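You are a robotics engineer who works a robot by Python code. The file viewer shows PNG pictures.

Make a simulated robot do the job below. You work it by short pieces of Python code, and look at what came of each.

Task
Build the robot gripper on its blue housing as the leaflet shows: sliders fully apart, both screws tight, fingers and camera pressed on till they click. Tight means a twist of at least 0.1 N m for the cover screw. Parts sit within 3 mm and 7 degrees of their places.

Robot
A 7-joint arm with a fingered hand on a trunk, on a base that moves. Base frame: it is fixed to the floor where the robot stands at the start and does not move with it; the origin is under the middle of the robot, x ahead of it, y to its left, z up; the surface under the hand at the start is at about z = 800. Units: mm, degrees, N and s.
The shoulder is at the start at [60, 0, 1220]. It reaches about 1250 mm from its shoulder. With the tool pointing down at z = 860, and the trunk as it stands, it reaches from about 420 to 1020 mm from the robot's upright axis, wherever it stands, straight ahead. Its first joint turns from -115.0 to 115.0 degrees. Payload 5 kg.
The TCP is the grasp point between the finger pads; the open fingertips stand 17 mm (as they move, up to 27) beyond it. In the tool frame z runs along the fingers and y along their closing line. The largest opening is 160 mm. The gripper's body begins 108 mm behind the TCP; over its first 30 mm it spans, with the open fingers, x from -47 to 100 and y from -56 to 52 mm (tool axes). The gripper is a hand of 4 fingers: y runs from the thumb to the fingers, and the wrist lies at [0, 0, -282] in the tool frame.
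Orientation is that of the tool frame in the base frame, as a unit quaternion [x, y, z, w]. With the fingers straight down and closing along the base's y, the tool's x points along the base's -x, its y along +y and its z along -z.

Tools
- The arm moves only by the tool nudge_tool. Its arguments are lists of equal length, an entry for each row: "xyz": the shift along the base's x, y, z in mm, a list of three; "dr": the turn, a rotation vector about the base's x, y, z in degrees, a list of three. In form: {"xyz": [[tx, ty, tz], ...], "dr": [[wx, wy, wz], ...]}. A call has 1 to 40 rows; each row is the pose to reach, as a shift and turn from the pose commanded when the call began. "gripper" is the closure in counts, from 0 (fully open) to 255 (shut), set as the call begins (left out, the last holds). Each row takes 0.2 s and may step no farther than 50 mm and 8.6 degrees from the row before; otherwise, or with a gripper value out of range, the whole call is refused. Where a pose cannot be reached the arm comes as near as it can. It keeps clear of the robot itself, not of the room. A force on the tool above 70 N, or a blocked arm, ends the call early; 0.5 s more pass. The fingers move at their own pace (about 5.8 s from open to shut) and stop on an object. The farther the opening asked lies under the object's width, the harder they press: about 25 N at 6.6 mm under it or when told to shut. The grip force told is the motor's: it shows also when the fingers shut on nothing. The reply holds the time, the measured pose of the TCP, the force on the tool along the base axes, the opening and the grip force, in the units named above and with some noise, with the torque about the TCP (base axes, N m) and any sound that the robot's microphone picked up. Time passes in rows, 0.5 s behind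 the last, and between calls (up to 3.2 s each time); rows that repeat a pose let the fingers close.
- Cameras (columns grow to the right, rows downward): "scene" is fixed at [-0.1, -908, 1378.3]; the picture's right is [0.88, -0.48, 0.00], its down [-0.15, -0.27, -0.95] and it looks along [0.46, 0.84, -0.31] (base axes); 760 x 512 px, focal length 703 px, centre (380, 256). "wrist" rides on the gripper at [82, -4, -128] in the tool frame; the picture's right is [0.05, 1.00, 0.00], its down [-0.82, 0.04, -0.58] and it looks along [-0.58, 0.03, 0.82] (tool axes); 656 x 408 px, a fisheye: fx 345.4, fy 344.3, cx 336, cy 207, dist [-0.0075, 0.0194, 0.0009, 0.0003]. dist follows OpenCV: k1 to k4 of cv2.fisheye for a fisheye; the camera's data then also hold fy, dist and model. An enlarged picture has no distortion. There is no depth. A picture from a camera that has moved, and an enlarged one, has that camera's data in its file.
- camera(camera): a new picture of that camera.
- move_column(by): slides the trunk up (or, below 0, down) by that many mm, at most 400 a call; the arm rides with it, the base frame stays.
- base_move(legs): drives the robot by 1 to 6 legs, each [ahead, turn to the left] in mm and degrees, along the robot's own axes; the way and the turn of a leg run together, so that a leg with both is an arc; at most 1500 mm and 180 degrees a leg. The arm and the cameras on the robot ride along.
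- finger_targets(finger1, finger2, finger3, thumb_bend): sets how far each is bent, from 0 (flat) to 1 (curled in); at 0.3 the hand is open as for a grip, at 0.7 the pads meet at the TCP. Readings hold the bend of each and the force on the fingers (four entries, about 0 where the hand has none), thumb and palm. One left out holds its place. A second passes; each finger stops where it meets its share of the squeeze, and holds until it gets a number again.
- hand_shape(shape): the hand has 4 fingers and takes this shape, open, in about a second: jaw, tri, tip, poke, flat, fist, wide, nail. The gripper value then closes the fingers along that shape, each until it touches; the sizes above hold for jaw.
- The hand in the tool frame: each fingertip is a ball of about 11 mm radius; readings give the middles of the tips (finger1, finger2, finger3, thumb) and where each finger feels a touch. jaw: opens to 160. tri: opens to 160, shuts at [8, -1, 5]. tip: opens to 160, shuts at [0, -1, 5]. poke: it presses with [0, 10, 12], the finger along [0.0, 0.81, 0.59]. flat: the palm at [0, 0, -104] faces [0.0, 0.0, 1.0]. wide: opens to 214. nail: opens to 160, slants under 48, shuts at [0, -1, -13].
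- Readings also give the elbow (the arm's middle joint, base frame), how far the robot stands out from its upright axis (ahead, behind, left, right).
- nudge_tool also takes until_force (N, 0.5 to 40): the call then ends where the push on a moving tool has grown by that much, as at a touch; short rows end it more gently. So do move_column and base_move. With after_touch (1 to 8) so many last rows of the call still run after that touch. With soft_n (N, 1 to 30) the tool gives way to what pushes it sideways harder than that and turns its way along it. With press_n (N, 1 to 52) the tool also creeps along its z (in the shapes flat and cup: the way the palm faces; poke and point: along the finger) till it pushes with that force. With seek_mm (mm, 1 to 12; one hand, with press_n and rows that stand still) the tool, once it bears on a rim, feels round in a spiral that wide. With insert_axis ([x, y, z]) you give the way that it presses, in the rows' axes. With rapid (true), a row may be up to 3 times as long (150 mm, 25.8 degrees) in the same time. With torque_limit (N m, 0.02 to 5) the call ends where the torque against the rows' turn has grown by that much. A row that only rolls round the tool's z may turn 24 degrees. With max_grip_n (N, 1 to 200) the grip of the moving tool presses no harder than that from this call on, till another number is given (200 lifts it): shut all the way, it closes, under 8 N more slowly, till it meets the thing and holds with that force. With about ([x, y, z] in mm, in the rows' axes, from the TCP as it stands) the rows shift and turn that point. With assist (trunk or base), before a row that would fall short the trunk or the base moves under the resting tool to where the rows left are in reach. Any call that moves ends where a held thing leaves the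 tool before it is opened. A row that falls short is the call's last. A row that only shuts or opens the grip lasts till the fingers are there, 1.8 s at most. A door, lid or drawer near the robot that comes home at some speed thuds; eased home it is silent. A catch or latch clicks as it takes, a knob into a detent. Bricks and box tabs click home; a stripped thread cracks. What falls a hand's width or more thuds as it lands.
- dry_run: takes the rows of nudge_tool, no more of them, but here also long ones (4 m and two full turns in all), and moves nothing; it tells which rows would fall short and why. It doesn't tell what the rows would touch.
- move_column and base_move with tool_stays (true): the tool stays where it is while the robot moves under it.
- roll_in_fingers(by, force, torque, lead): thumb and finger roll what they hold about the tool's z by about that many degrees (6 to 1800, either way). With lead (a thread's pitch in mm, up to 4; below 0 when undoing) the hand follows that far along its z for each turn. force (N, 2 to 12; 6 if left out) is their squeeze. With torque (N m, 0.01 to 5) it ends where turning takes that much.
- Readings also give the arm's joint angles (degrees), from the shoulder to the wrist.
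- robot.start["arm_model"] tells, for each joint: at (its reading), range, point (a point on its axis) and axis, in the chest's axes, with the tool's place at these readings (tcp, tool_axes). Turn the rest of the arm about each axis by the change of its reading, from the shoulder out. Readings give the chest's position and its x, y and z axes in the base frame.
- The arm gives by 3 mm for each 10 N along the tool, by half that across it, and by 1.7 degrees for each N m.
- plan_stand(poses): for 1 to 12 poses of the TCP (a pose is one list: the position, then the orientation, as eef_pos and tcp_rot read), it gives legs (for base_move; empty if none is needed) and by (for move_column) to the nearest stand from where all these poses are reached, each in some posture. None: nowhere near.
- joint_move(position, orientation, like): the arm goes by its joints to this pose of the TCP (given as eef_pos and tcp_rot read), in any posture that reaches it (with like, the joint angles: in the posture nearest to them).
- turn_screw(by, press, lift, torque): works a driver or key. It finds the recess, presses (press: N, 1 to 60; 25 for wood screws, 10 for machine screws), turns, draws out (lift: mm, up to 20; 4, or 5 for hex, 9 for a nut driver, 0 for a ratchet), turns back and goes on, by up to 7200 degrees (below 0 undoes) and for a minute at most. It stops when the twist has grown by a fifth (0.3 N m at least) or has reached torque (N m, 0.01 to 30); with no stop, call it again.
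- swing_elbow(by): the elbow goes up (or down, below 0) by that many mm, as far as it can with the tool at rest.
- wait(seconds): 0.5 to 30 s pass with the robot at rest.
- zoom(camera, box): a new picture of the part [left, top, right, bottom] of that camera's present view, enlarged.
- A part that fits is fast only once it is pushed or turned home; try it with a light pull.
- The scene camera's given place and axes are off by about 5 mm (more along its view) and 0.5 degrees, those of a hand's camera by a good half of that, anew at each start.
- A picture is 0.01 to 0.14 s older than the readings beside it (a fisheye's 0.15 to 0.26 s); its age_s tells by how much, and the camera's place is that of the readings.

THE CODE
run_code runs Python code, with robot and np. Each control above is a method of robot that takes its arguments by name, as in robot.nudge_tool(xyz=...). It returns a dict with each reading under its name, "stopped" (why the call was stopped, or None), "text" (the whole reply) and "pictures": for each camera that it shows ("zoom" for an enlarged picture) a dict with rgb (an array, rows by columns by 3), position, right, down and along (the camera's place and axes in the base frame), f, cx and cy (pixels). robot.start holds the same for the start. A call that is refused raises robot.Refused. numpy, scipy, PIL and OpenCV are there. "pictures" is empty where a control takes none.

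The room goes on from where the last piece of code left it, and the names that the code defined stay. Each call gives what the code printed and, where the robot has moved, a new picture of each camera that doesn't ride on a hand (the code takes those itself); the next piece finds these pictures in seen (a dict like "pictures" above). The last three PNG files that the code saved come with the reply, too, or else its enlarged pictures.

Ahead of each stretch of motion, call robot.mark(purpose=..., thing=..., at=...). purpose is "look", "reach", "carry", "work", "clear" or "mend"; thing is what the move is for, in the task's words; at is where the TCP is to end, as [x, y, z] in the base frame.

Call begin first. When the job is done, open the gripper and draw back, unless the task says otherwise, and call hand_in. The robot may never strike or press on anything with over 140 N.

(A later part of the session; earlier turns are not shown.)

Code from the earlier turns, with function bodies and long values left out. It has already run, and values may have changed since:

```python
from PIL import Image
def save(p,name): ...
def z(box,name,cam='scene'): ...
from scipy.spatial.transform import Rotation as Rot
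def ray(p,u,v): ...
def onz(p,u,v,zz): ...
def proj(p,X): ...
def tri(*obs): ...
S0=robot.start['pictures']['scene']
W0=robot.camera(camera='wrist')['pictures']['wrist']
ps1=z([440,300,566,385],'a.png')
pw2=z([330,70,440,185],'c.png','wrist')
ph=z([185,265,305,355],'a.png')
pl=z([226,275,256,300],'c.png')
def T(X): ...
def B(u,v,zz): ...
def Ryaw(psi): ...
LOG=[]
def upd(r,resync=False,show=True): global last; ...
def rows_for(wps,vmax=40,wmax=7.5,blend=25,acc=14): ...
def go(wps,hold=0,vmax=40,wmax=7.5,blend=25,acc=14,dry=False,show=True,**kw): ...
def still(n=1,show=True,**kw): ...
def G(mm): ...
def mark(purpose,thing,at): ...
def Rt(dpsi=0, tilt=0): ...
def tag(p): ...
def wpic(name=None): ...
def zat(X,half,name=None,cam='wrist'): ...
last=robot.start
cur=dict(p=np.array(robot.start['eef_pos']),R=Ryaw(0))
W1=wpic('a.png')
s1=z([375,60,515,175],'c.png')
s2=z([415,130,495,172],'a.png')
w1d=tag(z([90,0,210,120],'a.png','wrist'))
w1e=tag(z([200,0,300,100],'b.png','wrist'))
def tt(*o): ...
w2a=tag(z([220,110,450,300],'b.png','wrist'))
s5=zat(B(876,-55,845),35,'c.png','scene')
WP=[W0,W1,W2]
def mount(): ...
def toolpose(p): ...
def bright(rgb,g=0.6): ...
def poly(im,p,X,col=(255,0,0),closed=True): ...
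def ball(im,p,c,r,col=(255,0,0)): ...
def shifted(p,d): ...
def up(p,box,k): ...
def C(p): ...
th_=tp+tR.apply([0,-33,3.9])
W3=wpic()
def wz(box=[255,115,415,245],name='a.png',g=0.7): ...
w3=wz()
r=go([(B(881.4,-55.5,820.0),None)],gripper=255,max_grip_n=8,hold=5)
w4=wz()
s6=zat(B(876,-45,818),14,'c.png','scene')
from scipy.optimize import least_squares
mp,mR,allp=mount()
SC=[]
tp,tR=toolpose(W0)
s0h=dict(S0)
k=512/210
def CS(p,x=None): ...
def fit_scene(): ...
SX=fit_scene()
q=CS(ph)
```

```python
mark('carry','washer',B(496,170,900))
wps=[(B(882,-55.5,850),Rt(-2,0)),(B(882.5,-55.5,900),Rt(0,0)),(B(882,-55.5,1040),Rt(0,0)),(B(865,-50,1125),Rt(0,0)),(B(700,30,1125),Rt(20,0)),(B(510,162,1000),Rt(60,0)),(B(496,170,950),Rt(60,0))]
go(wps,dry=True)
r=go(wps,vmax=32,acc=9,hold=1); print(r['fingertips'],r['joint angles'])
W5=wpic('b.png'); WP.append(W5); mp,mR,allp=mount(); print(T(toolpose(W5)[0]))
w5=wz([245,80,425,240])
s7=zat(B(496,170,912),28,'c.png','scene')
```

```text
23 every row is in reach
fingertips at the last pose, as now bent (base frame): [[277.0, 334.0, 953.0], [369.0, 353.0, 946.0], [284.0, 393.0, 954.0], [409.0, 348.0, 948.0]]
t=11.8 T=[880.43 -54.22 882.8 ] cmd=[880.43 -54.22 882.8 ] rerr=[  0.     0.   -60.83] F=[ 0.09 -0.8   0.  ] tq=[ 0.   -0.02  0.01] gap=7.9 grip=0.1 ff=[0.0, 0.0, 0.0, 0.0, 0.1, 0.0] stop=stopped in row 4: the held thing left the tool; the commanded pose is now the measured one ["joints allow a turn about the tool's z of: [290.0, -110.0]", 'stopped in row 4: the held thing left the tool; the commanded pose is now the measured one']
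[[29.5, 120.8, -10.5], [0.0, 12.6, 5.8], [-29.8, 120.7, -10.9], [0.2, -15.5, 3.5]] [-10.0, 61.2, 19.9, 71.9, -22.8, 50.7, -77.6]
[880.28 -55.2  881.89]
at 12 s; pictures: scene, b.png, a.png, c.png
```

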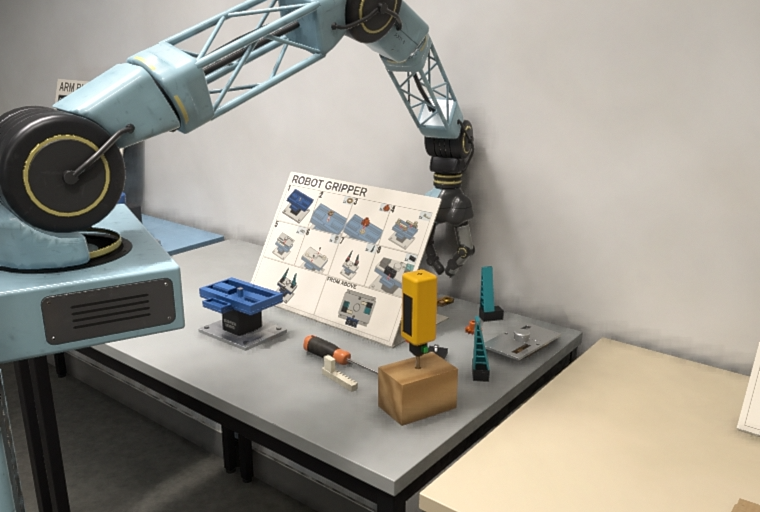

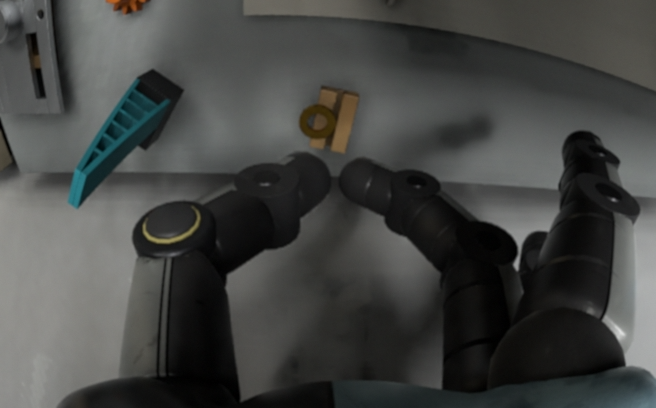

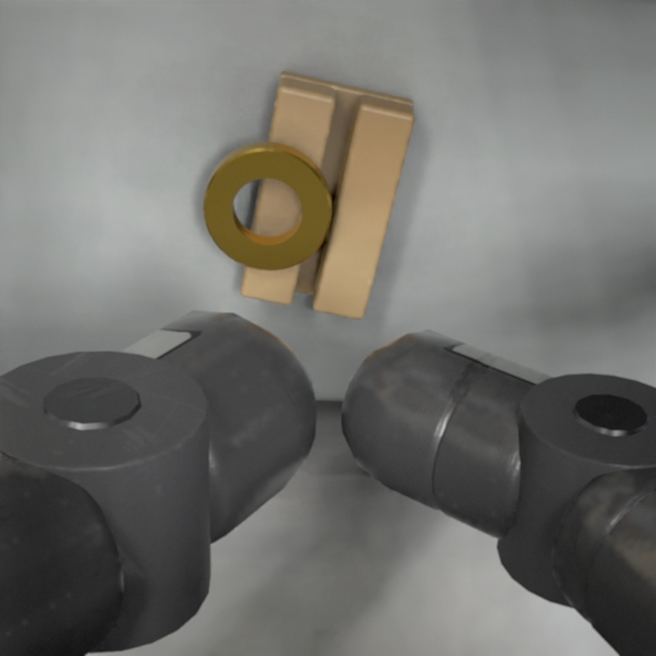

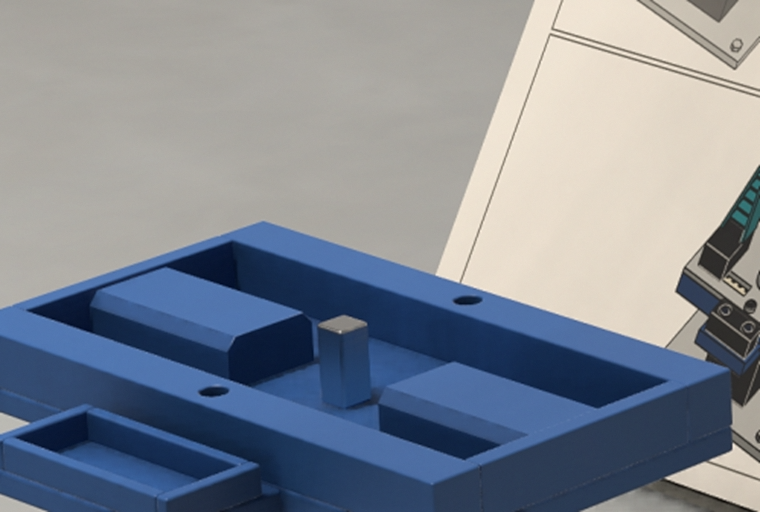

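```python
def sync():
    p=wpic(); a,b=toolpose(p); cur['p']=a; cur['R']=b; return a,b
def upd(r,resync=False,show=True):
    global last
    last=r; LOG.append({k:v for k,v in r.items() if k!='pictures'})
    pic=wpic(); WP.append({k:v for k,v in pic.items() if k!='rgb'})
    p,R=toolpose(pic)
    if resync or r['stopped']:
        cur['p']=p.copy(); cur['R']=R
    cur['m']=p; cur['mR']=R
    if show:
        known=['time','eef_pos','tcp_rot','wrist_force','torque','finger_gap','grasp_force','shape','bend','finger forces','fingertips','joint angles','elbow','trunk travel','robot x','stands out','chest','stopped in','joints allow']
        extra=[l for l in r['text'].split('\n') if not any(l.startswith(k) for k in known)]
        F=np.array(r['wrist_force'])
        print(f"t={r['time']} T={T(p)} cmd={T(cur['p'])} rot={T(np.degrees((R*Rt(0).inv()).as_rotvec()))} rerr={T(np.degrees((R*cur['R'].inv()).as_rotvec()))}\n  F={T(F)} tq={T(r['torque'])} gap={r['finger_gap']} grip={r['grasp_force']} ff={r.get('finger forces')} stop={r['stopped']}",extra)
    return r
sync(); print(T(cur['p']),np.degrees((cur['R']*Rt(0).inv()).as_rotvec()))
print(mp,np.std(allp,0))
print('washer',T(onz(C(w5),268,208,812.3)))
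print('block',[T(onz(C(w5),*uv,808.5)) for uv in [(279,87),(335,96),(361,103),(414,114),(364,319),(313,309),(292,304),(241,294)]])
print('f2 tip',[T(onz(C(w1e),*uv,911)) for uv in [(343,594),(400,508),(377,490),(318,573)]])
print('f2 base',[T(onz(C(w1e),*uv,823)) for uv in [(472,423),(378,343),(286,486),(379,561)]])
s6=zat(B(876,-50,818),14,'c.png','scene'); Image.fromarray(bright(s6['rgb'])).save('c.png')
```

```text
[880.28 -55.2  881.89] [-0.17  0.06 -0.88]
[  82.71   -3.8  -128.43] [0.57 1.09 0.55]
washer [877.49 -66.64 812.3 ]
block [array([857.5 , -65.04, 808.5 ]), array([858.66, -55.46, 808.5 ]), array([859.68, -50.97, 808.5 ]), array([861.22, -41.75, 808.5 ]), array([900.37, -48.36, 808.5 ]), array([898.63, -58.17, 808.5 ]), array([897.74, -62.18, 808.5 ]), array([896.03, -71.84, 808.5 ])]
f2 tip [array([ 876.67, -170.43,  911.  ]), array([ 858.98, -157.07,  911.  ]), array([ 855.78, -161.38,  911.  ]), array([ 872.68, -175.12,  911.  ])]
f2 base [array([ 858.82, -157.06,  823.  ]), array([ 842.24, -178.5 ,  823.  ]), array([ 876.  , -204.78,  823.  ]), array([ 893.09, -183.15,  823.  ])]
at 12 s; pictures: c.png
```

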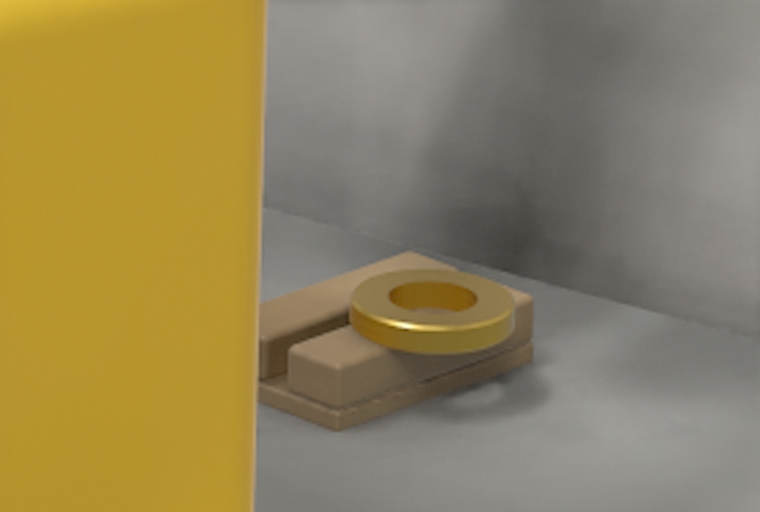

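```python
mark('mend','washer',B(877.5,-66,810))
r=go([(B(879.5,-42,868),Rt(-1,0))])
r=upd(robot.hand_shape(shape='nail'))
r=go([(B(879,-43,858),None),(B(877.2,-64,830),Rt(-3,0))],vmax=5,acc=2,gripper=G(30),max_grip_n=200,hold=2); print(r['fingertips'])
mp,mR,allp=mount()
w6=wz([235,90,435,240])
s6=zat(B(876,-60,825),18,'c.png','scene'); Image.fromarray(bright(s6['rgb'])).save('c.png')
```

```text
t=12.8 T=[879.88 -41.71 867.84] cmd=[879.5 -42.  868. ] rot=[-0.22  0.08 -0.81] rerr=[-0.22  0.08  0.19]
  F=[-0.83  0.35  0.  ] tq=[0.03 0.02 0.  ] gap=0.1 grip=3.1 ff=[0.0, 0.0, 0.0, 0.0, 0.0, 0.0] stop=None []
t=13.7 T=[880.13 -41.31 867.44] cmd=[879.5 -42.  868. ] rot=[-0.18  0.08 -0.83] rerr=[-0.18  0.08  0.17]
  F=[ 1.   -0.97  0.4 ] tq=[0.   0.01 0.  ] gap=159.7 grip=0.0 ff=[0.1, 0.1, 0.0, 0.1, 0.0, 0.1] stop=None []
t=16.8 T=[879.45 -63.48 830.02] cmd=[877.2 -64.  830. ] rot=[ 0.1  -0.17 -2.9 ] rerr=[ 0.09 -0.18  0.1 ]
  F=[0.14 1.35 1.  ] tq=[-0.01  0.01 -0.02] gap=29.6 grip=0.0 ff=[0.1, 0.0, 0.0, 0.0, 0.0, 0.1] stop=None ['mean force: [-0.19, -0.31, -0.3]']
[[30.1, 124.6, -14.7], [0.4, 25.2, -11.9], [-29.7, 125.5, -14.9], [-0.2, -28.1, -13.1]]
at 17 s; pictures: scene, a.png, c.png
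```

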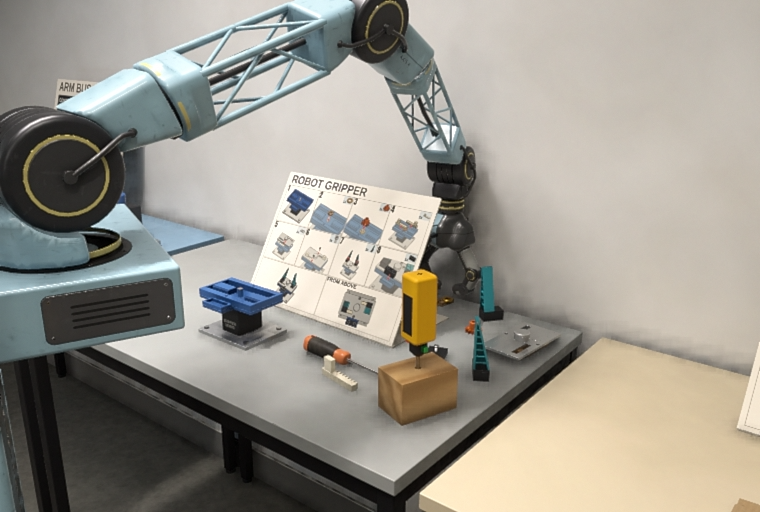

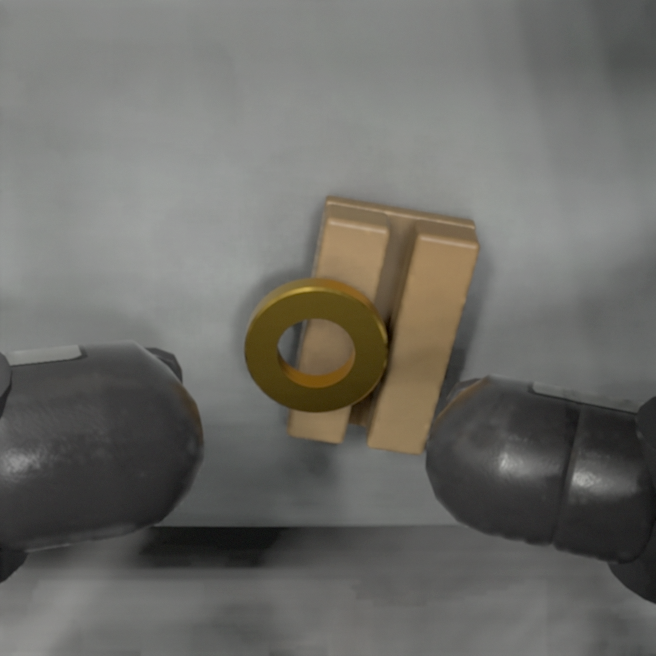

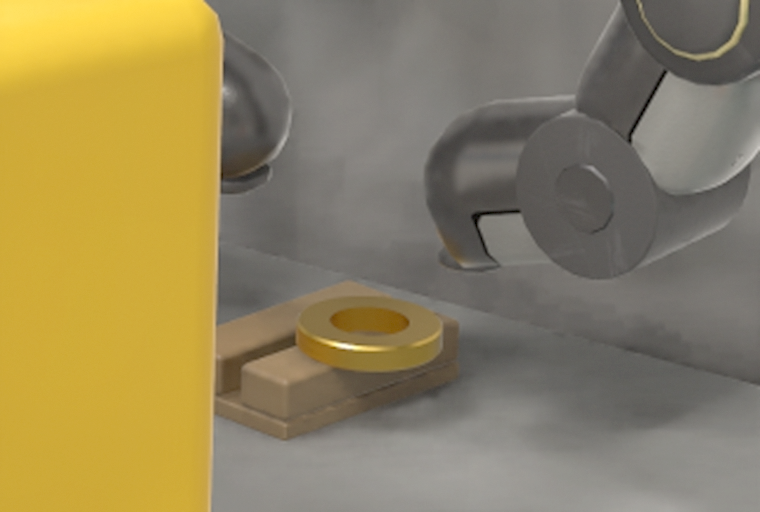

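```python
print('washer',T(onz(C(w6),316,352,812.3)))
r=go([(B(876.2,-66.4,810.5),Rt(-3,0))],vmax=8,acc=4,gripper=G(22),hold=1); print(r['fingertips'])
w7=wz([255,115,415,265])
s6=zat(B(876,-60,818),14,'c.png','scene'); Image.fromarray(bright(s6['rgb'])).save('c.png')
```

```text
washer [881.1  -65.82 812.3 ]
t=18.2 T=[876.99 -66.65 810.43] cmd=[876.2 -66.4 810.5] rot=[ 0.09 -0.08 -2.93] rerr=[ 0.09 -0.08  0.07]
  F=[-0.16  0.39  0.2 ] tq=[ 0.01 -0.01 -0.02] gap=21.6 grip=0.1 ff=[0.0, 0.0, 0.0, 0.1, 0.0, 0.1] stop=None []
[[30.3, 120.1, -12.4], [0.6, 20.7, -11.8], [-30.0, 120.5, -12.3], [0.4, -24.1, -13.8]]
at 18 s; pictures: scene, a.png, c.png
```

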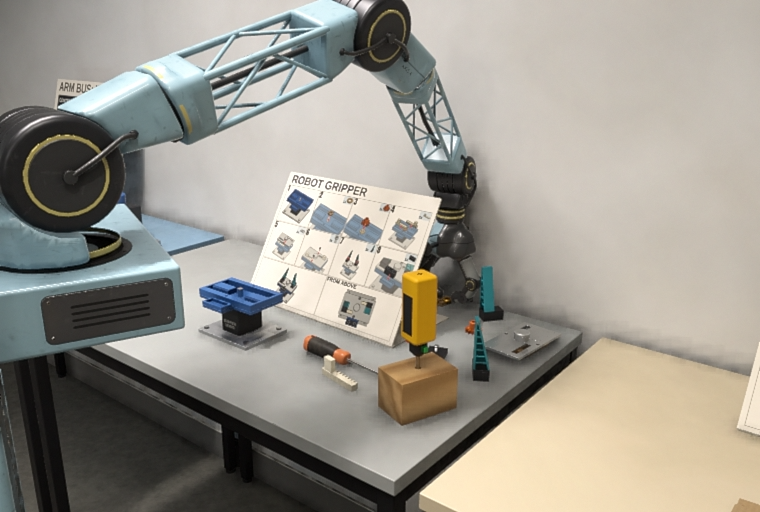

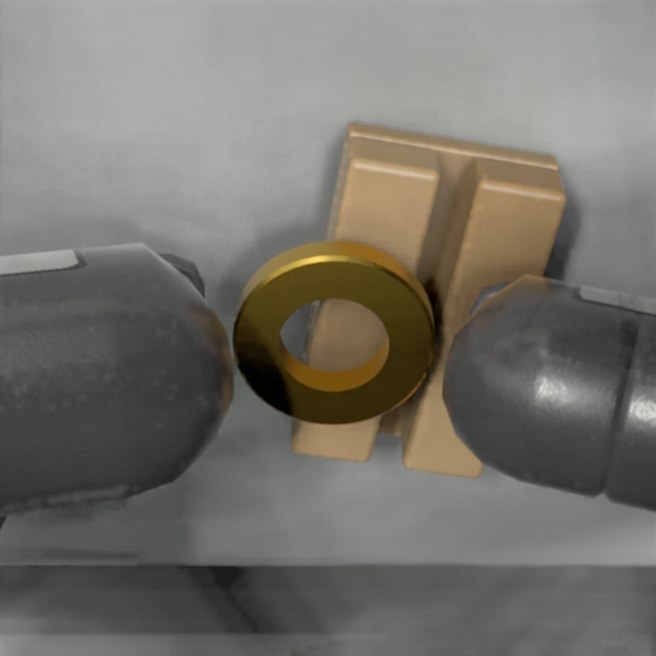

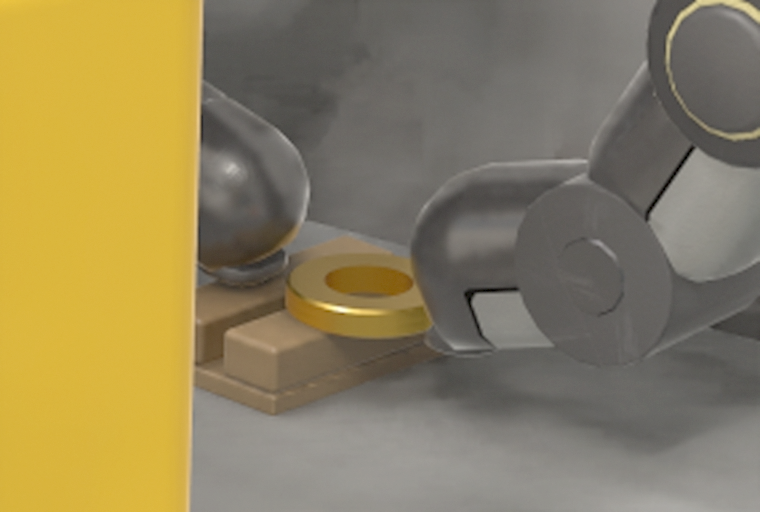

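```python
def intool(p,X):
    a,b=toolpose(p); return b.inv().apply(X-a)
X=onz(C(w7),334,342,812.3); print(T(X),intool(w7,X))
for p,uv in [(w3,(211,429)),(w4,(214,432)),(w5,(241,294)),(w6,(289,435)),(w7,(292,454)),(w2a,(256,238))]:
    print(T(onz(C(p),*uv,808.5)))
print(T(onz(CS(s6),369,282,812.3)))
tt((CS(s6),369,282),(C(w7),334,342))
q=C(w7); im=bright(q['rgb']); tp,tR=toolpose(w7)
ball(im,q,tp+tR.apply([0,20.7,-11.8]),11); ball(im,q,tp+tR.apply([0,-24.1,-13.6]),13)
poly(im,q,[tp+tR.apply([0,yy,-1.9]) for yy in (-15,15)],(0,255,0))
Image.fromarray(im).save('a.png')
q=CS(s6); im=bright(q['rgb'])
ball(im,q,tp+tR.apply([0,20.7,-11.8]),11); ball(im,q,tp+tR.apply([0,-24.1,-13.6]),13)
Image.fromarray(im).save('b.png')
```

```text
[879.77 -66.33 812.3 ] [-2.76  0.47 -1.86]
[897.09 -70.83 808.5 ]
[897.35 -70.56 808.5 ]
[896.03 -71.84 808.5 ]
[899.47 -70.65 808.5 ]
[898.58 -71.45 808.5 ]
[896.85 -70.83 808.5 ]
[879.38 -65.92 812.3 ]
[879.46 -66.15 812.44] [0.26, 0.26]
at 18 s; pictures: a.png, b.png
```

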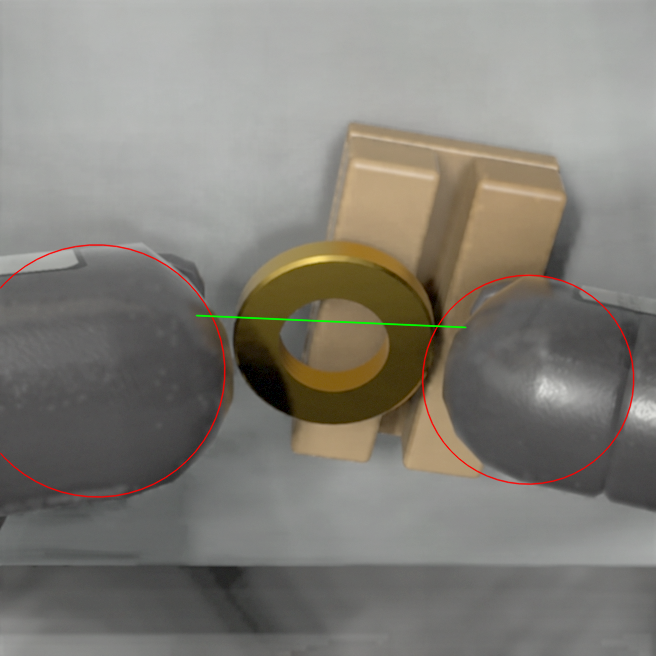

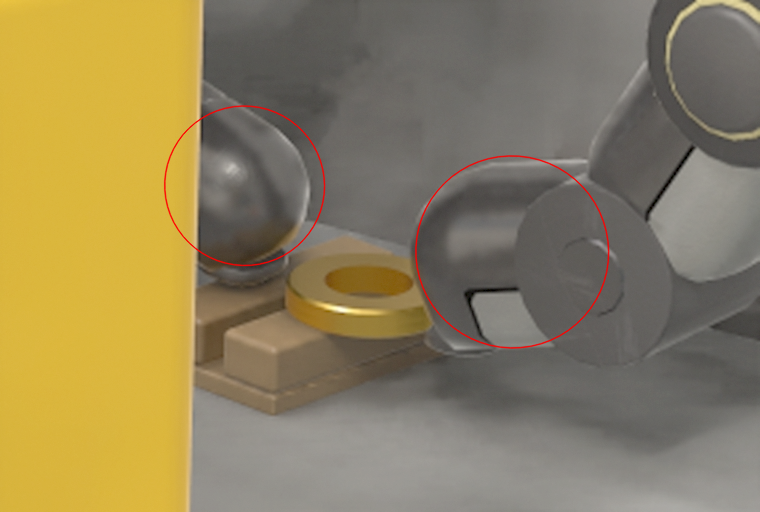

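```python
r=go([(B(879.0,-66.3,808.9),None)]); print(r['fingertips'])
r=still(4,gripper=255,max_grip_n=5); print(r['fingertips'])
w7=wz([255,115,415,265])
s6=zat(B(876,-60,818),14,'c.png','scene'); Image.fromarray(bright(s6['rgb'])).save('c.png')
```

```text
t=18.8 T=[880.06 -66.84 808.55] cmd=[879.  -66.3 808.9] rot=[ 0.15 -0.02 -2.88] rerr=[ 0.15 -0.02  0.12]
  F=[-0.87 -0.5   0.2 ] tq=[ 0.01 -0.02 -0.02] gap=21.7 grip=0.0 ff=[0.0, 0.0, 0.1, 0.1, 0.1, 0.0] stop=None []
[[30.3, 120.1, -12.4], [0.6, 20.7, -11.8], [-30.0, 120.5, -12.3], [0.4, -24.1, -13.8]]
t=20.4 T=[879.87 -66.87 808.57] cmd=[879.  -66.3 808.9] rot=[ 0.14 -0.03 -2.88] rerr=[ 0.14 -0.04  0.12]
  F=[-0.71 -0.13 -0.2 ] tq=[0.01 0.01 0.03] gap=13.7 grip=4.1 ff=[0.0, 3.8, 0.1, 0.0, 3.8, 0.1] stop=None ['mean force: [0.05, 0.31, 0.2]', 'touch: [-, [-0.1, 10.0, -1.5], -, [3.7, -11.9, -1.9]]']
[[29.3, 111.0, -3.6], [-0.1, 16.7, -12.2], [-30.0, 111.0, -3.8], [-0.2, -20.6, -14.0]]
at 20 s; pictures: scene, a.png, c.png
```

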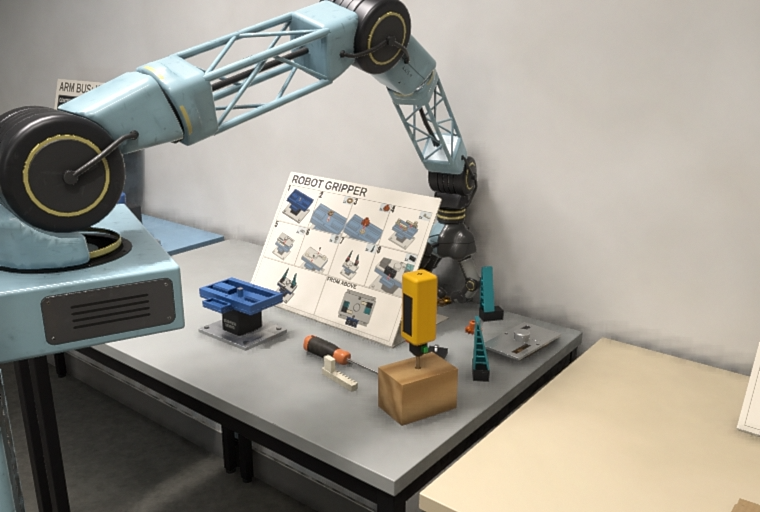

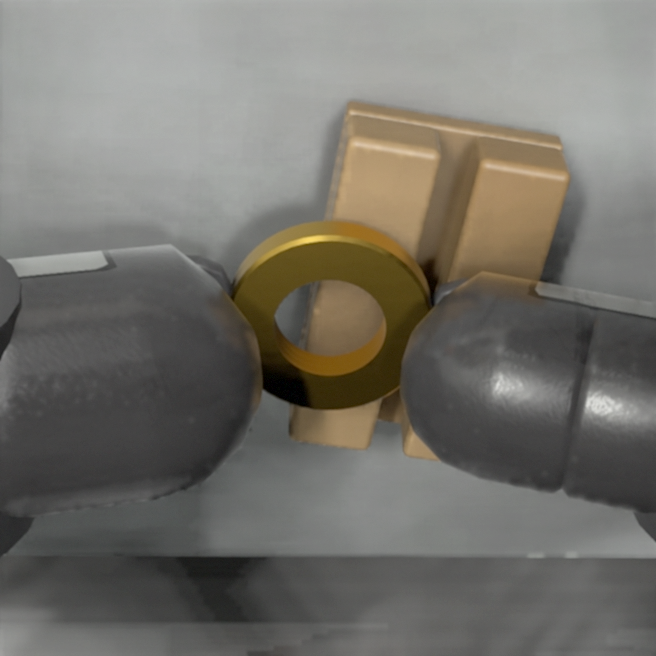

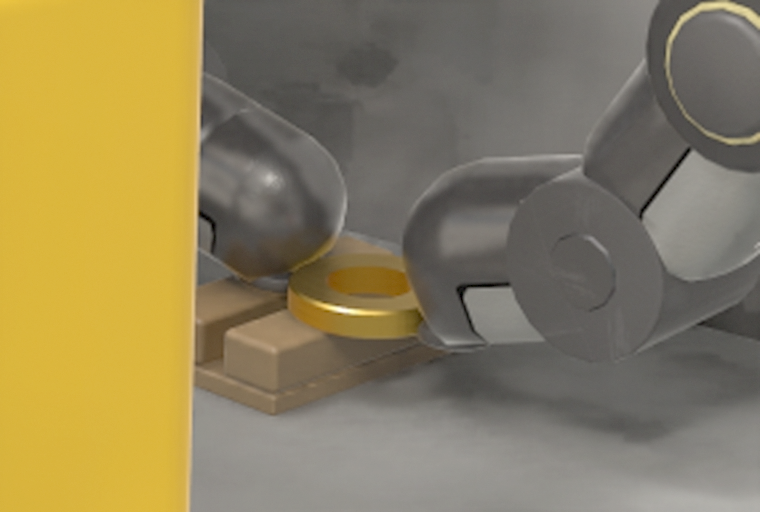

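```python
mark('carry','washer',B(496,170,892))
r=go([(B(879.0,-66.3,820),None),(B(881,-63,850),Rt(-1,0))],vmax=8,acc=4); print(r['fingertips'])
w8=wz([255,115,415,265])
s6=zat(B(881,-63,855),14,'c.png','scene'); Image.fromarray(bright(s6['rgb'])).save('c.png')
```

```text
t=22.1 T=[881.12 -62.89 848.87] cmd=[881. -63. 850.] rot=[ 0.13 -0.24 -0.91] rerr=[ 0.13 -0.24  0.09]
  F=[-0.75  0.54  0.7 ] tq=[ 0.   -0.02 -0.03] gap=13.7 grip=5.4 ff=[0.1, 3.8, 0.0, 0.0, 3.8, 0.1] stop=None ['touch: [-, [-0.2, 9.8, -1.7], -, [3.2, -11.7, -2.2]]']
[[29.3, 111.0, -3.6], [-0.1, 16.7, -12.2], [-30.0, 111.0, -3.8], [-0.2, -20.6, -14.0]]
at 22 s; pictures: scene, a.png, c.png
```

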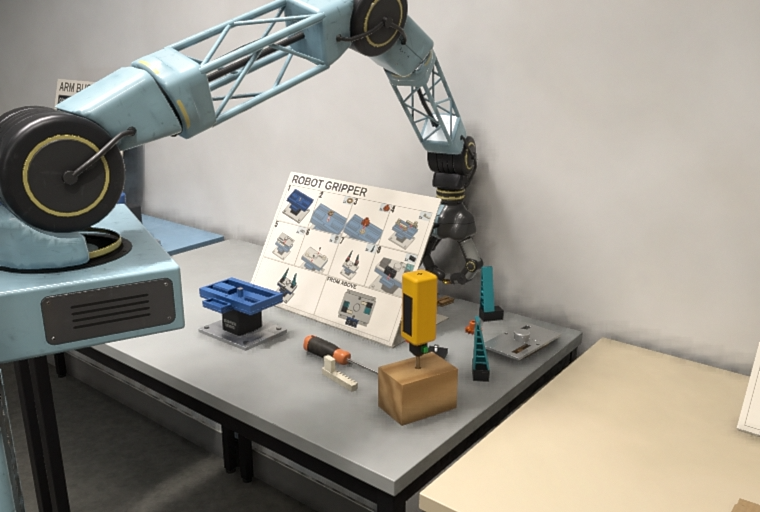

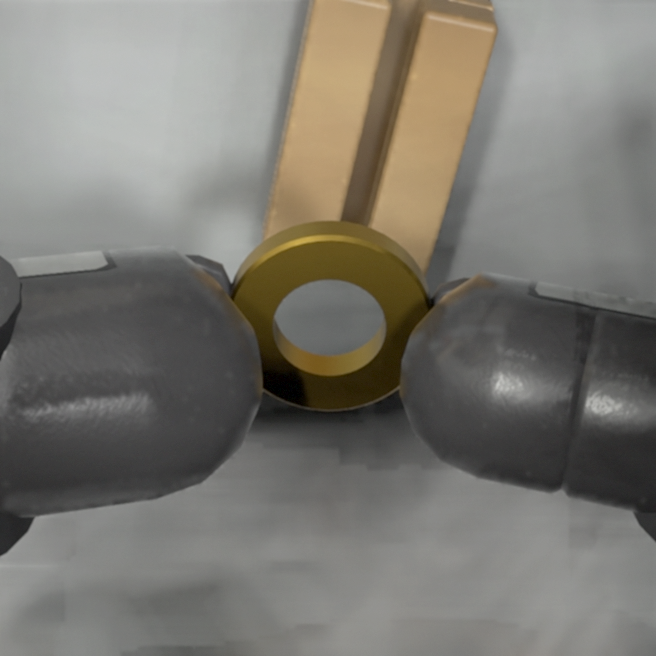

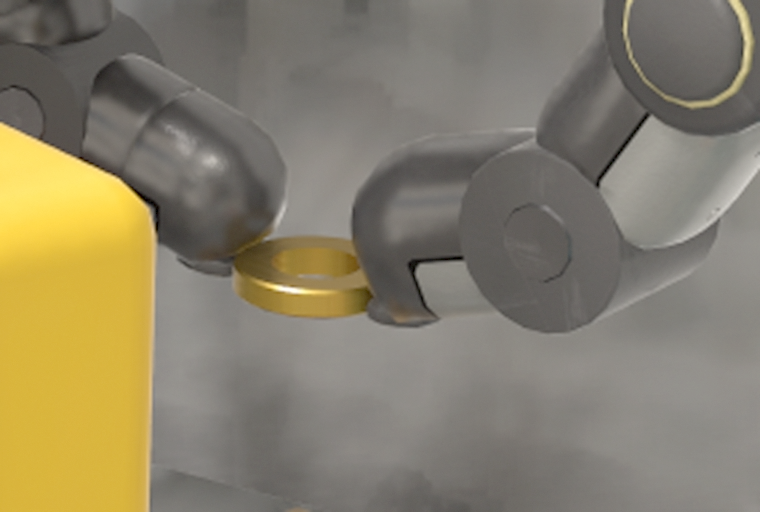

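```python
wps=[(B(882,-60,900),Rt(0,0)),(B(882,-57,1040),Rt(0,0)),(B(865,-50,1120),Rt(0,0)),(B(700,30,1120),Rt(12,0)),(B(510,162,990),Rt(30,0)),(B(496,170,935),Rt(30,0))]
r=go(wps,vmax=28,acc=7,blend=40,hold=1); print(r['fingertips'],r['joint angles'])
W9=wpic('b.png')
w9=wz([215,50,455,260])
s9=zat(B(496,170,905),28,'c.png','scene')
```

```text
t=28.8 T=[496.08 169.66 933.68] cmd=[496. 170. 935.] rot=[ 0.32  0.13 30.17] rerr=[0.27 0.21 0.17]
  F=[ 0.77 -0.22 -0.8 ] tq=[-0.01 -0.01  0.01] gap=13.6 grip=5.0 ff=[0.1, 3.8, 0.1, 0.0, 3.7, 0.0] stop=None ['touch: [-, [-1.1, 9.9, -2.2], -, [3.1, -11.8, -1.7]]']
[[30.2, 110.5, -2.4], [-0.1, 16.7, -12.2], [-30.0, 111.0, -3.8], [-0.2, -20.6, -14.0]] [-24.9, 31.8, 25.0, 130.6, -32.9, 23.7, -66.0]
at 29 s; pictures: scene, b.png, a.png, c.png
```

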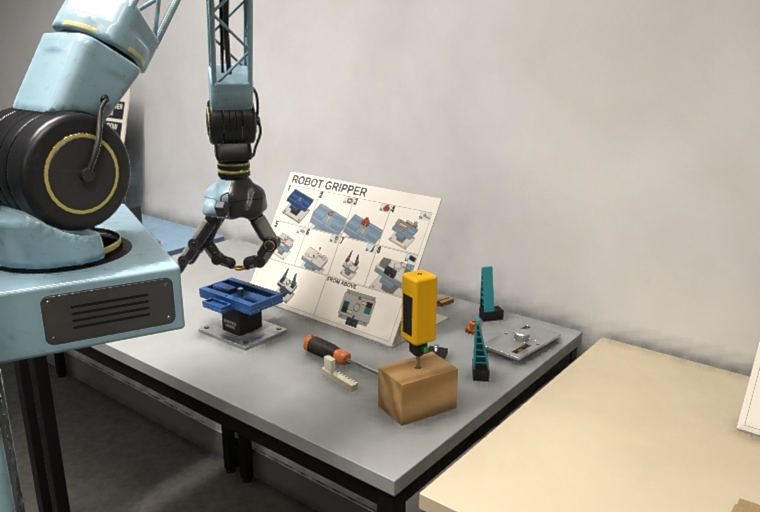

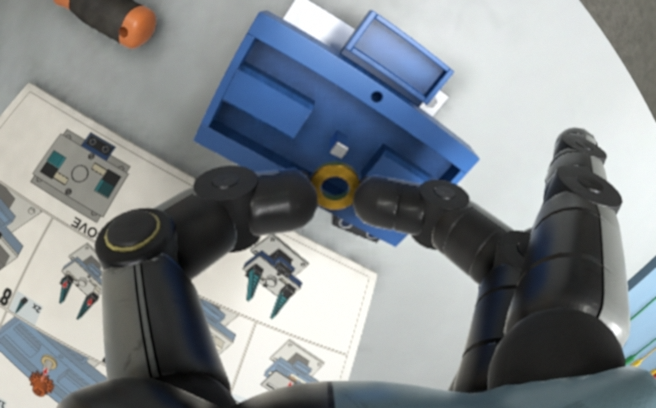

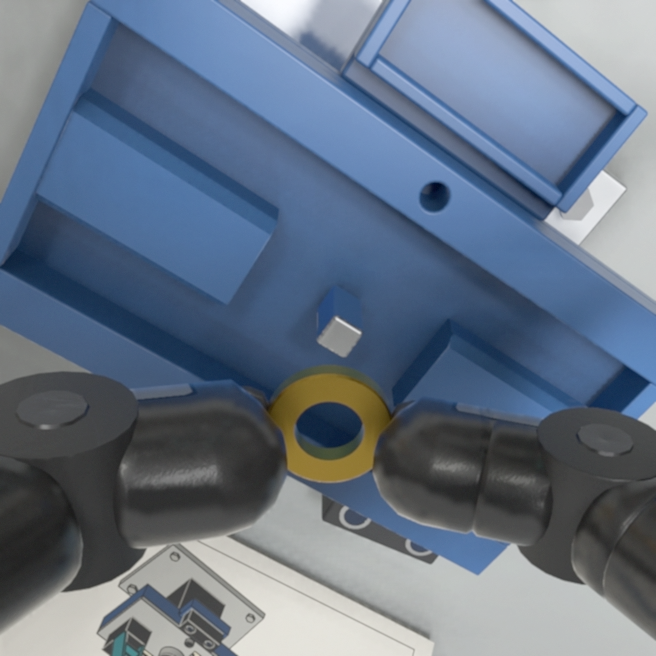

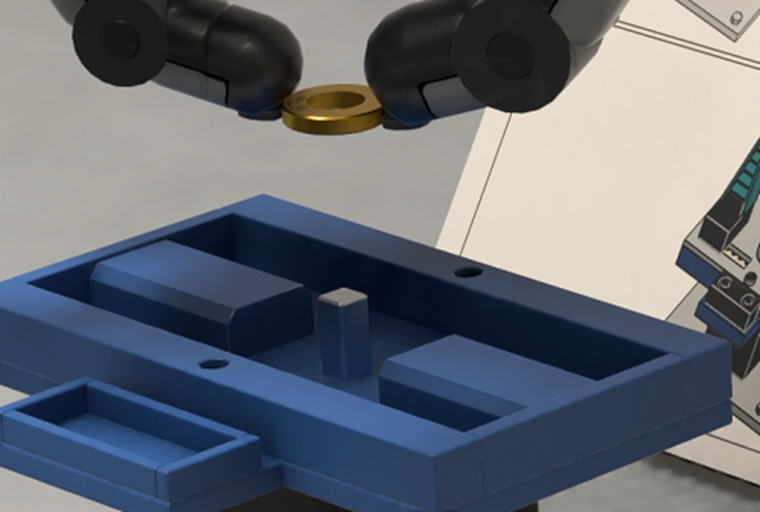

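```python
w9a=wz([292,122,382,216],'a.png',0.8)
w9b=wz([185,0,335,150],'b.png',0.8)
w9c=wz([335,0,495,200],'c.png',0.8)
s9a=zat(B(496,170,912),20,None,'scene')
for a,b in [((213,364),(434,197)),((343,297),(339,337))]:
    tt((CS(s9),*a),(C(w9),*b))
X=tt((CS(s9),335,101),(C(w9),330,428)); print(intool(w9,X))
```

```text
[462.33 173.28 887.67] [0.45, 0.45]
[498.12 173.06 892.12] [0.52, 0.52]
[495.49 168.66 938.02] [0.54, 0.54]
[ 1.01 -0.54 -4.35]
at 29 s; pictures: a.png, b.png, c.png
```

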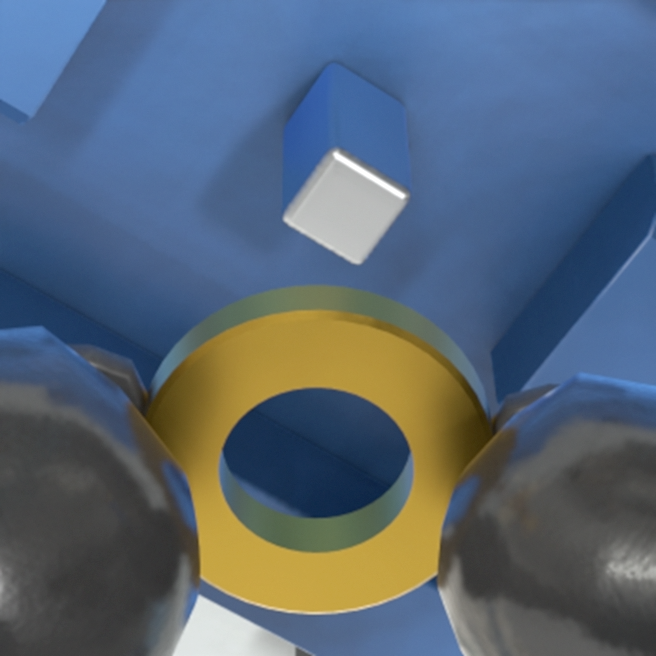

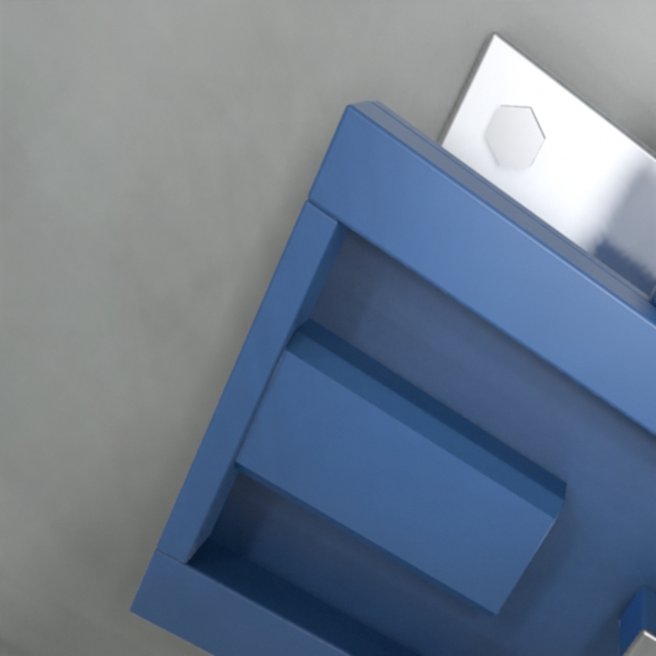

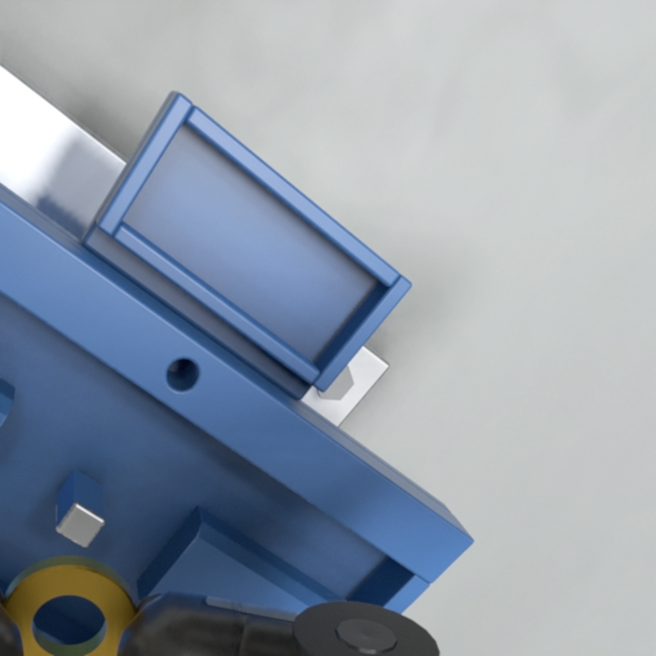

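```python
H={}
for n,a,pw_,b in [('c_fr',(411,234),w9b,(350,104)),('c_br',(596,159),w9b,(131,610)),('c_fl',(119,132),w9c,(474,541)),('c_bl',(305,70),w9,(477,575)),('hole_f',(273,175),w9c,(183,375)),('plate_fr',(386,469),w9b,(495,35)),('plate_fl',(116,362),w9c,(389,366)),('sock_fl',(137,203),w9c,(411,284)),('sock_fr',(245,243),w9c,(176,92))]:
    print(n,end=' '); H[n]=tt((CS(ph),*a),(C(pw_),*b)); SC.append((ph,*a,onz(C(pw_),*b,H[n][2]),1.0))
SX=fit_scene()
zt=887.7
for n,p,uv,zz in [('in_fr',w9b,(338,222),zt),('in_br',w9b,(187,562),zt),('in_fl',w9c,(416,575),zt),('c_fr',w9b,(350,104),zt),('c_br',w9b,(131,610),zt),('c_fl',w9c,(474,541),zt),('c_bl',w9,(477,575),zt)]:
    print(n,T(onz(C(p),*uv,zz)))
print('block'); 
tt((CS(s9),455,335),(C(w9b),496,614)); tt((CS(s9),388,360),(C(w9b),556,518)); tt((CS(s9),379,378),(C(w9b),567,499))
print('shaft')
for a,b in [((317,296),(410,196)),((343,306),(336,148)),((369,296),(282,218)),((344,287),(358,266)),((346,380),(335,61))]: tt((CS(s9),*a),(C(w9a),*b))
print('sock')
for a,b in [((75,379),(326,391)),((259,441),(98,228)),((20,413),(391,286)),((87,387),(319,374)),((237,442),(121,226))]: tt((CS(s9),*a),(C(w9c),*b))
Xs=tt((CS(s9),343,296.5),(C(w9a),346,207))
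Xw=tt((CS(s9),335,101),(C(w9a),316.5,469.5)); print(T(Xs-Xw),intool(w9,Xw))
Image.fromarray(bright(s9a['rgb'])).save('a.png')
print('cam',T(onz(C(w9),322,521,824)),T(onz(C(w9),434,564,824)))
```

```text
c_fr [455.8   98.37 886.99] [0.89, 0.89]
c_br [539.4   98.06 887.78] [0.98, 0.98]
c_fl [456.39 247.64 887.88] [0.66, 0.66]
c_bl [540.33 247.83 886.96] [0.38, 0.38]
hole_f [462.28 173.4  887.76] [0.5, 0.5]
plate_fr [443.48 103.72 806.11] [1.23, 1.23]
plate_fl [443.59 242.59 806.73] [0.57, 0.57]
sock_fl [426.23 200.57 882.26] [0.61, 0.61]
sock_fr [426.03 145.13 881.77] [0.54, 0.54]
[ 2.46 -0.16  1.82 -0.19 -0.14 -0.18] [-0.23  0.61  0.39 -0.88  0.   -1.18  0.38 -0.65  0.44  0.41  0.35 -0.07  0.87  0.72  0.34  0.89 -0.55  0.25 -0.83  0.75  0.02 -0.21  0.42  0.18  0.3   0.02
 -1.28  0.09  0.18 -0.25  0.15 -0.18  0.26 -0.07  0.62 -0.04  0.23 -0.48 -0.35 -0.45]
in_fr [468.19 103.37 887.7 ]
in_br [525.55 103.32 887.7 ]
in_fl [468.88 243.91 887.7 ]
c_fr [454.97  99.02 887.7 ]
c_br [538.42  98.55 887.7 ]
c_fl [456.01 248.36 887.7 ]
c_bl [539.55 247.54 887.7 ]
block
[507.05 149.24 886.45] [0.03, 0.03]
[487.85 149.16 886.5 ] [0.24, 0.24]
[485.38 149.5  883.1 ] [0.25, 0.25]
shaft
[493.63 177.09 892.81] [0.1, 0.1]
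[493.99 169.86 892.02] [0.27, 0.27]
[501.24 169.56 892.27] [0.14, 0.14]
[501.14 177.08 892.67] [0.07, 0.07]
[493.61 169.79 875.23] [0.21, 0.21]
sock
[449.23 202.61 880.97] [0.92, 0.92]
[450.19 146.34 880.7 ] [0.13, 0.13]
[428.71 197.95 881.04] [0.86, 0.86]
[448.06 198.62 880.59] [0.08, 0.08]
[447.51 149.83 880.46] [0.29, 0.29]
[497.46 173.38 892.41] [0.02, 0.02]
[495.27 169.17 938.23] [0.22, 0.22]
[  2.19   4.21 -45.82] [ 0.95  0.01 -4.55]
cam [589.43 227.61 824.  ] [583.86 274.47 824.  ]
at 29 s; pictures: a.png
```

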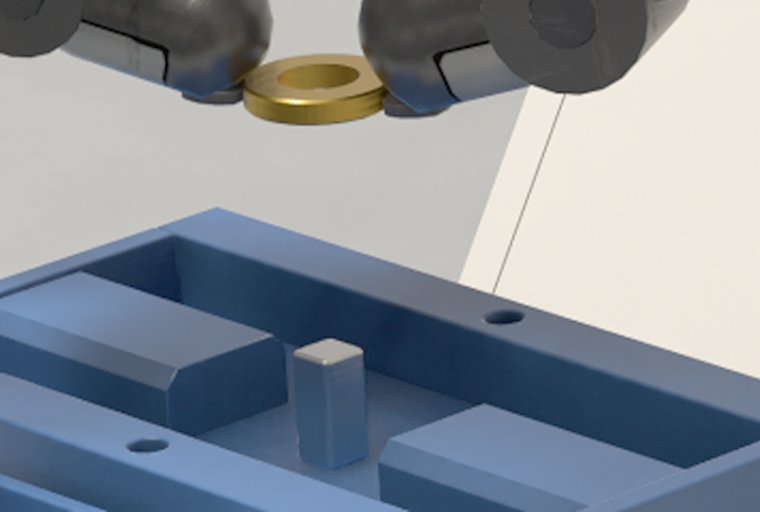

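```python
def rel(du,dv,dz): return cur['p']+B(du,dv,dz)
r=go([(rel(2.2,4.2,-25),None),(rel(2.2,4.2,-39.3),None)],vmax=14,acc=6,blend=10,hold=1)
w10=wz([292,140,382,230],'a.png',0.8)
s10=zat(B(497,173,895),11,'c.png','scene'); Image.fromarray(bright(s10['rgb'],0.8)).save('c.png')
```

```text
t=30.3 T=[498.61 174.71 896.43] cmd=[498.2 174.2 895.7] rot=[ 0.32  0.17 30.15] rerr=[0.27 0.25 0.15]
  F=[-0.62  0.59  0.8 ] tq=[-0.01  0.02  0.03] gap=13.6 grip=4.4 ff=[0.1, 3.8, 0.1, 0.0, 3.7, 0.1] stop=None ['touch: [-, [-0.6, 10.0, -1.6], -, [3.7, -12.4, -2.0]]']
at 30 s; pictures: scene, a.png, c.png
```

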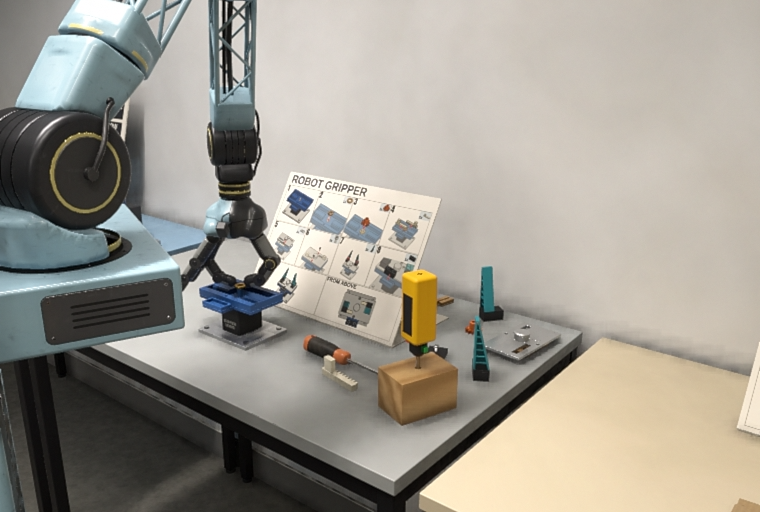

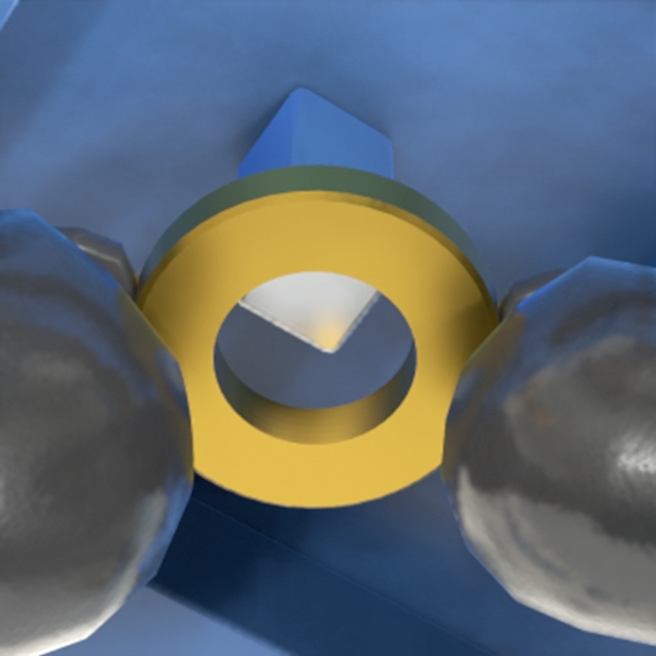

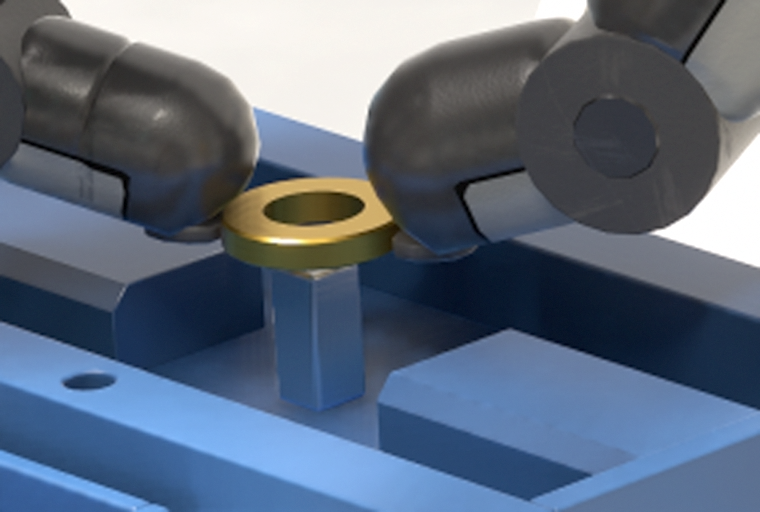

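```python
Xw=tt((CS(s10),315,208),(C(w10),315,357))
a=tt((CS(s9),344,287),(C(w10),331,354)); b=tt((CS(s9),346,380),(C(w10),302,87))
print(T(a-Xw)-np.array([501.14-497.46,177.08-173.38,0]), T(b-Xw)-np.array([493.61-497.46,169.79-173.38,0]))
print(proj(CS(s10),Xs))
```

```text
[499.18 174.84 898.73] [0.03, 0.03]
[501.74 177.84 892.31] [0.04, 0.04]
[494.18 170.46 874.89] [0.2, 0.2]
[-1.12 -0.7  -6.42] [ -1.15  -0.79 -23.84]
[315.   263.46]
at 30 s; pictures: none, as the robot has not moved
```

```python
r=go([(rel(-1.0,-0.7,-1),None),(rel(-1.0,-0.7,-8.6),None)],vmax=1.8,acc=1.5,blend=0); print(r['fingertips'])
w10=wz([292,140,382,230],'a.png',0.8)
s10=zat(B(497,173,895),11,'c.png','scene'); Image.fromarray(bright(s10['rgb'],0.8)).save('c.png')
```

```text
t=31.7 T=[496.94 175.38 887.15] cmd=[497.2 173.5 887.1] rot=[ 0.31  0.   30.09] rerr=[0.29 0.08 0.09]
  F=[ 0.12 -0.49 -0.5 ] tq=[-0.04 -0.02 -0.03] gap=13.6 grip=5.3 ff=[0.1, 3.8, 0.0, 0.1, 3.7, 0.0] stop=None ['touch: [-, [-0.6, 9.0, -2.5], -, [2.9, -11.8, -2.6]]']
[[30.2, 110.5, -2.4], [-0.1, 16.7, -12.2], [-30.0, 111.0, -3.8], [-0.2, -20.6, -14.0]]
at 32 s; pictures: scene, a.png, c.png
```

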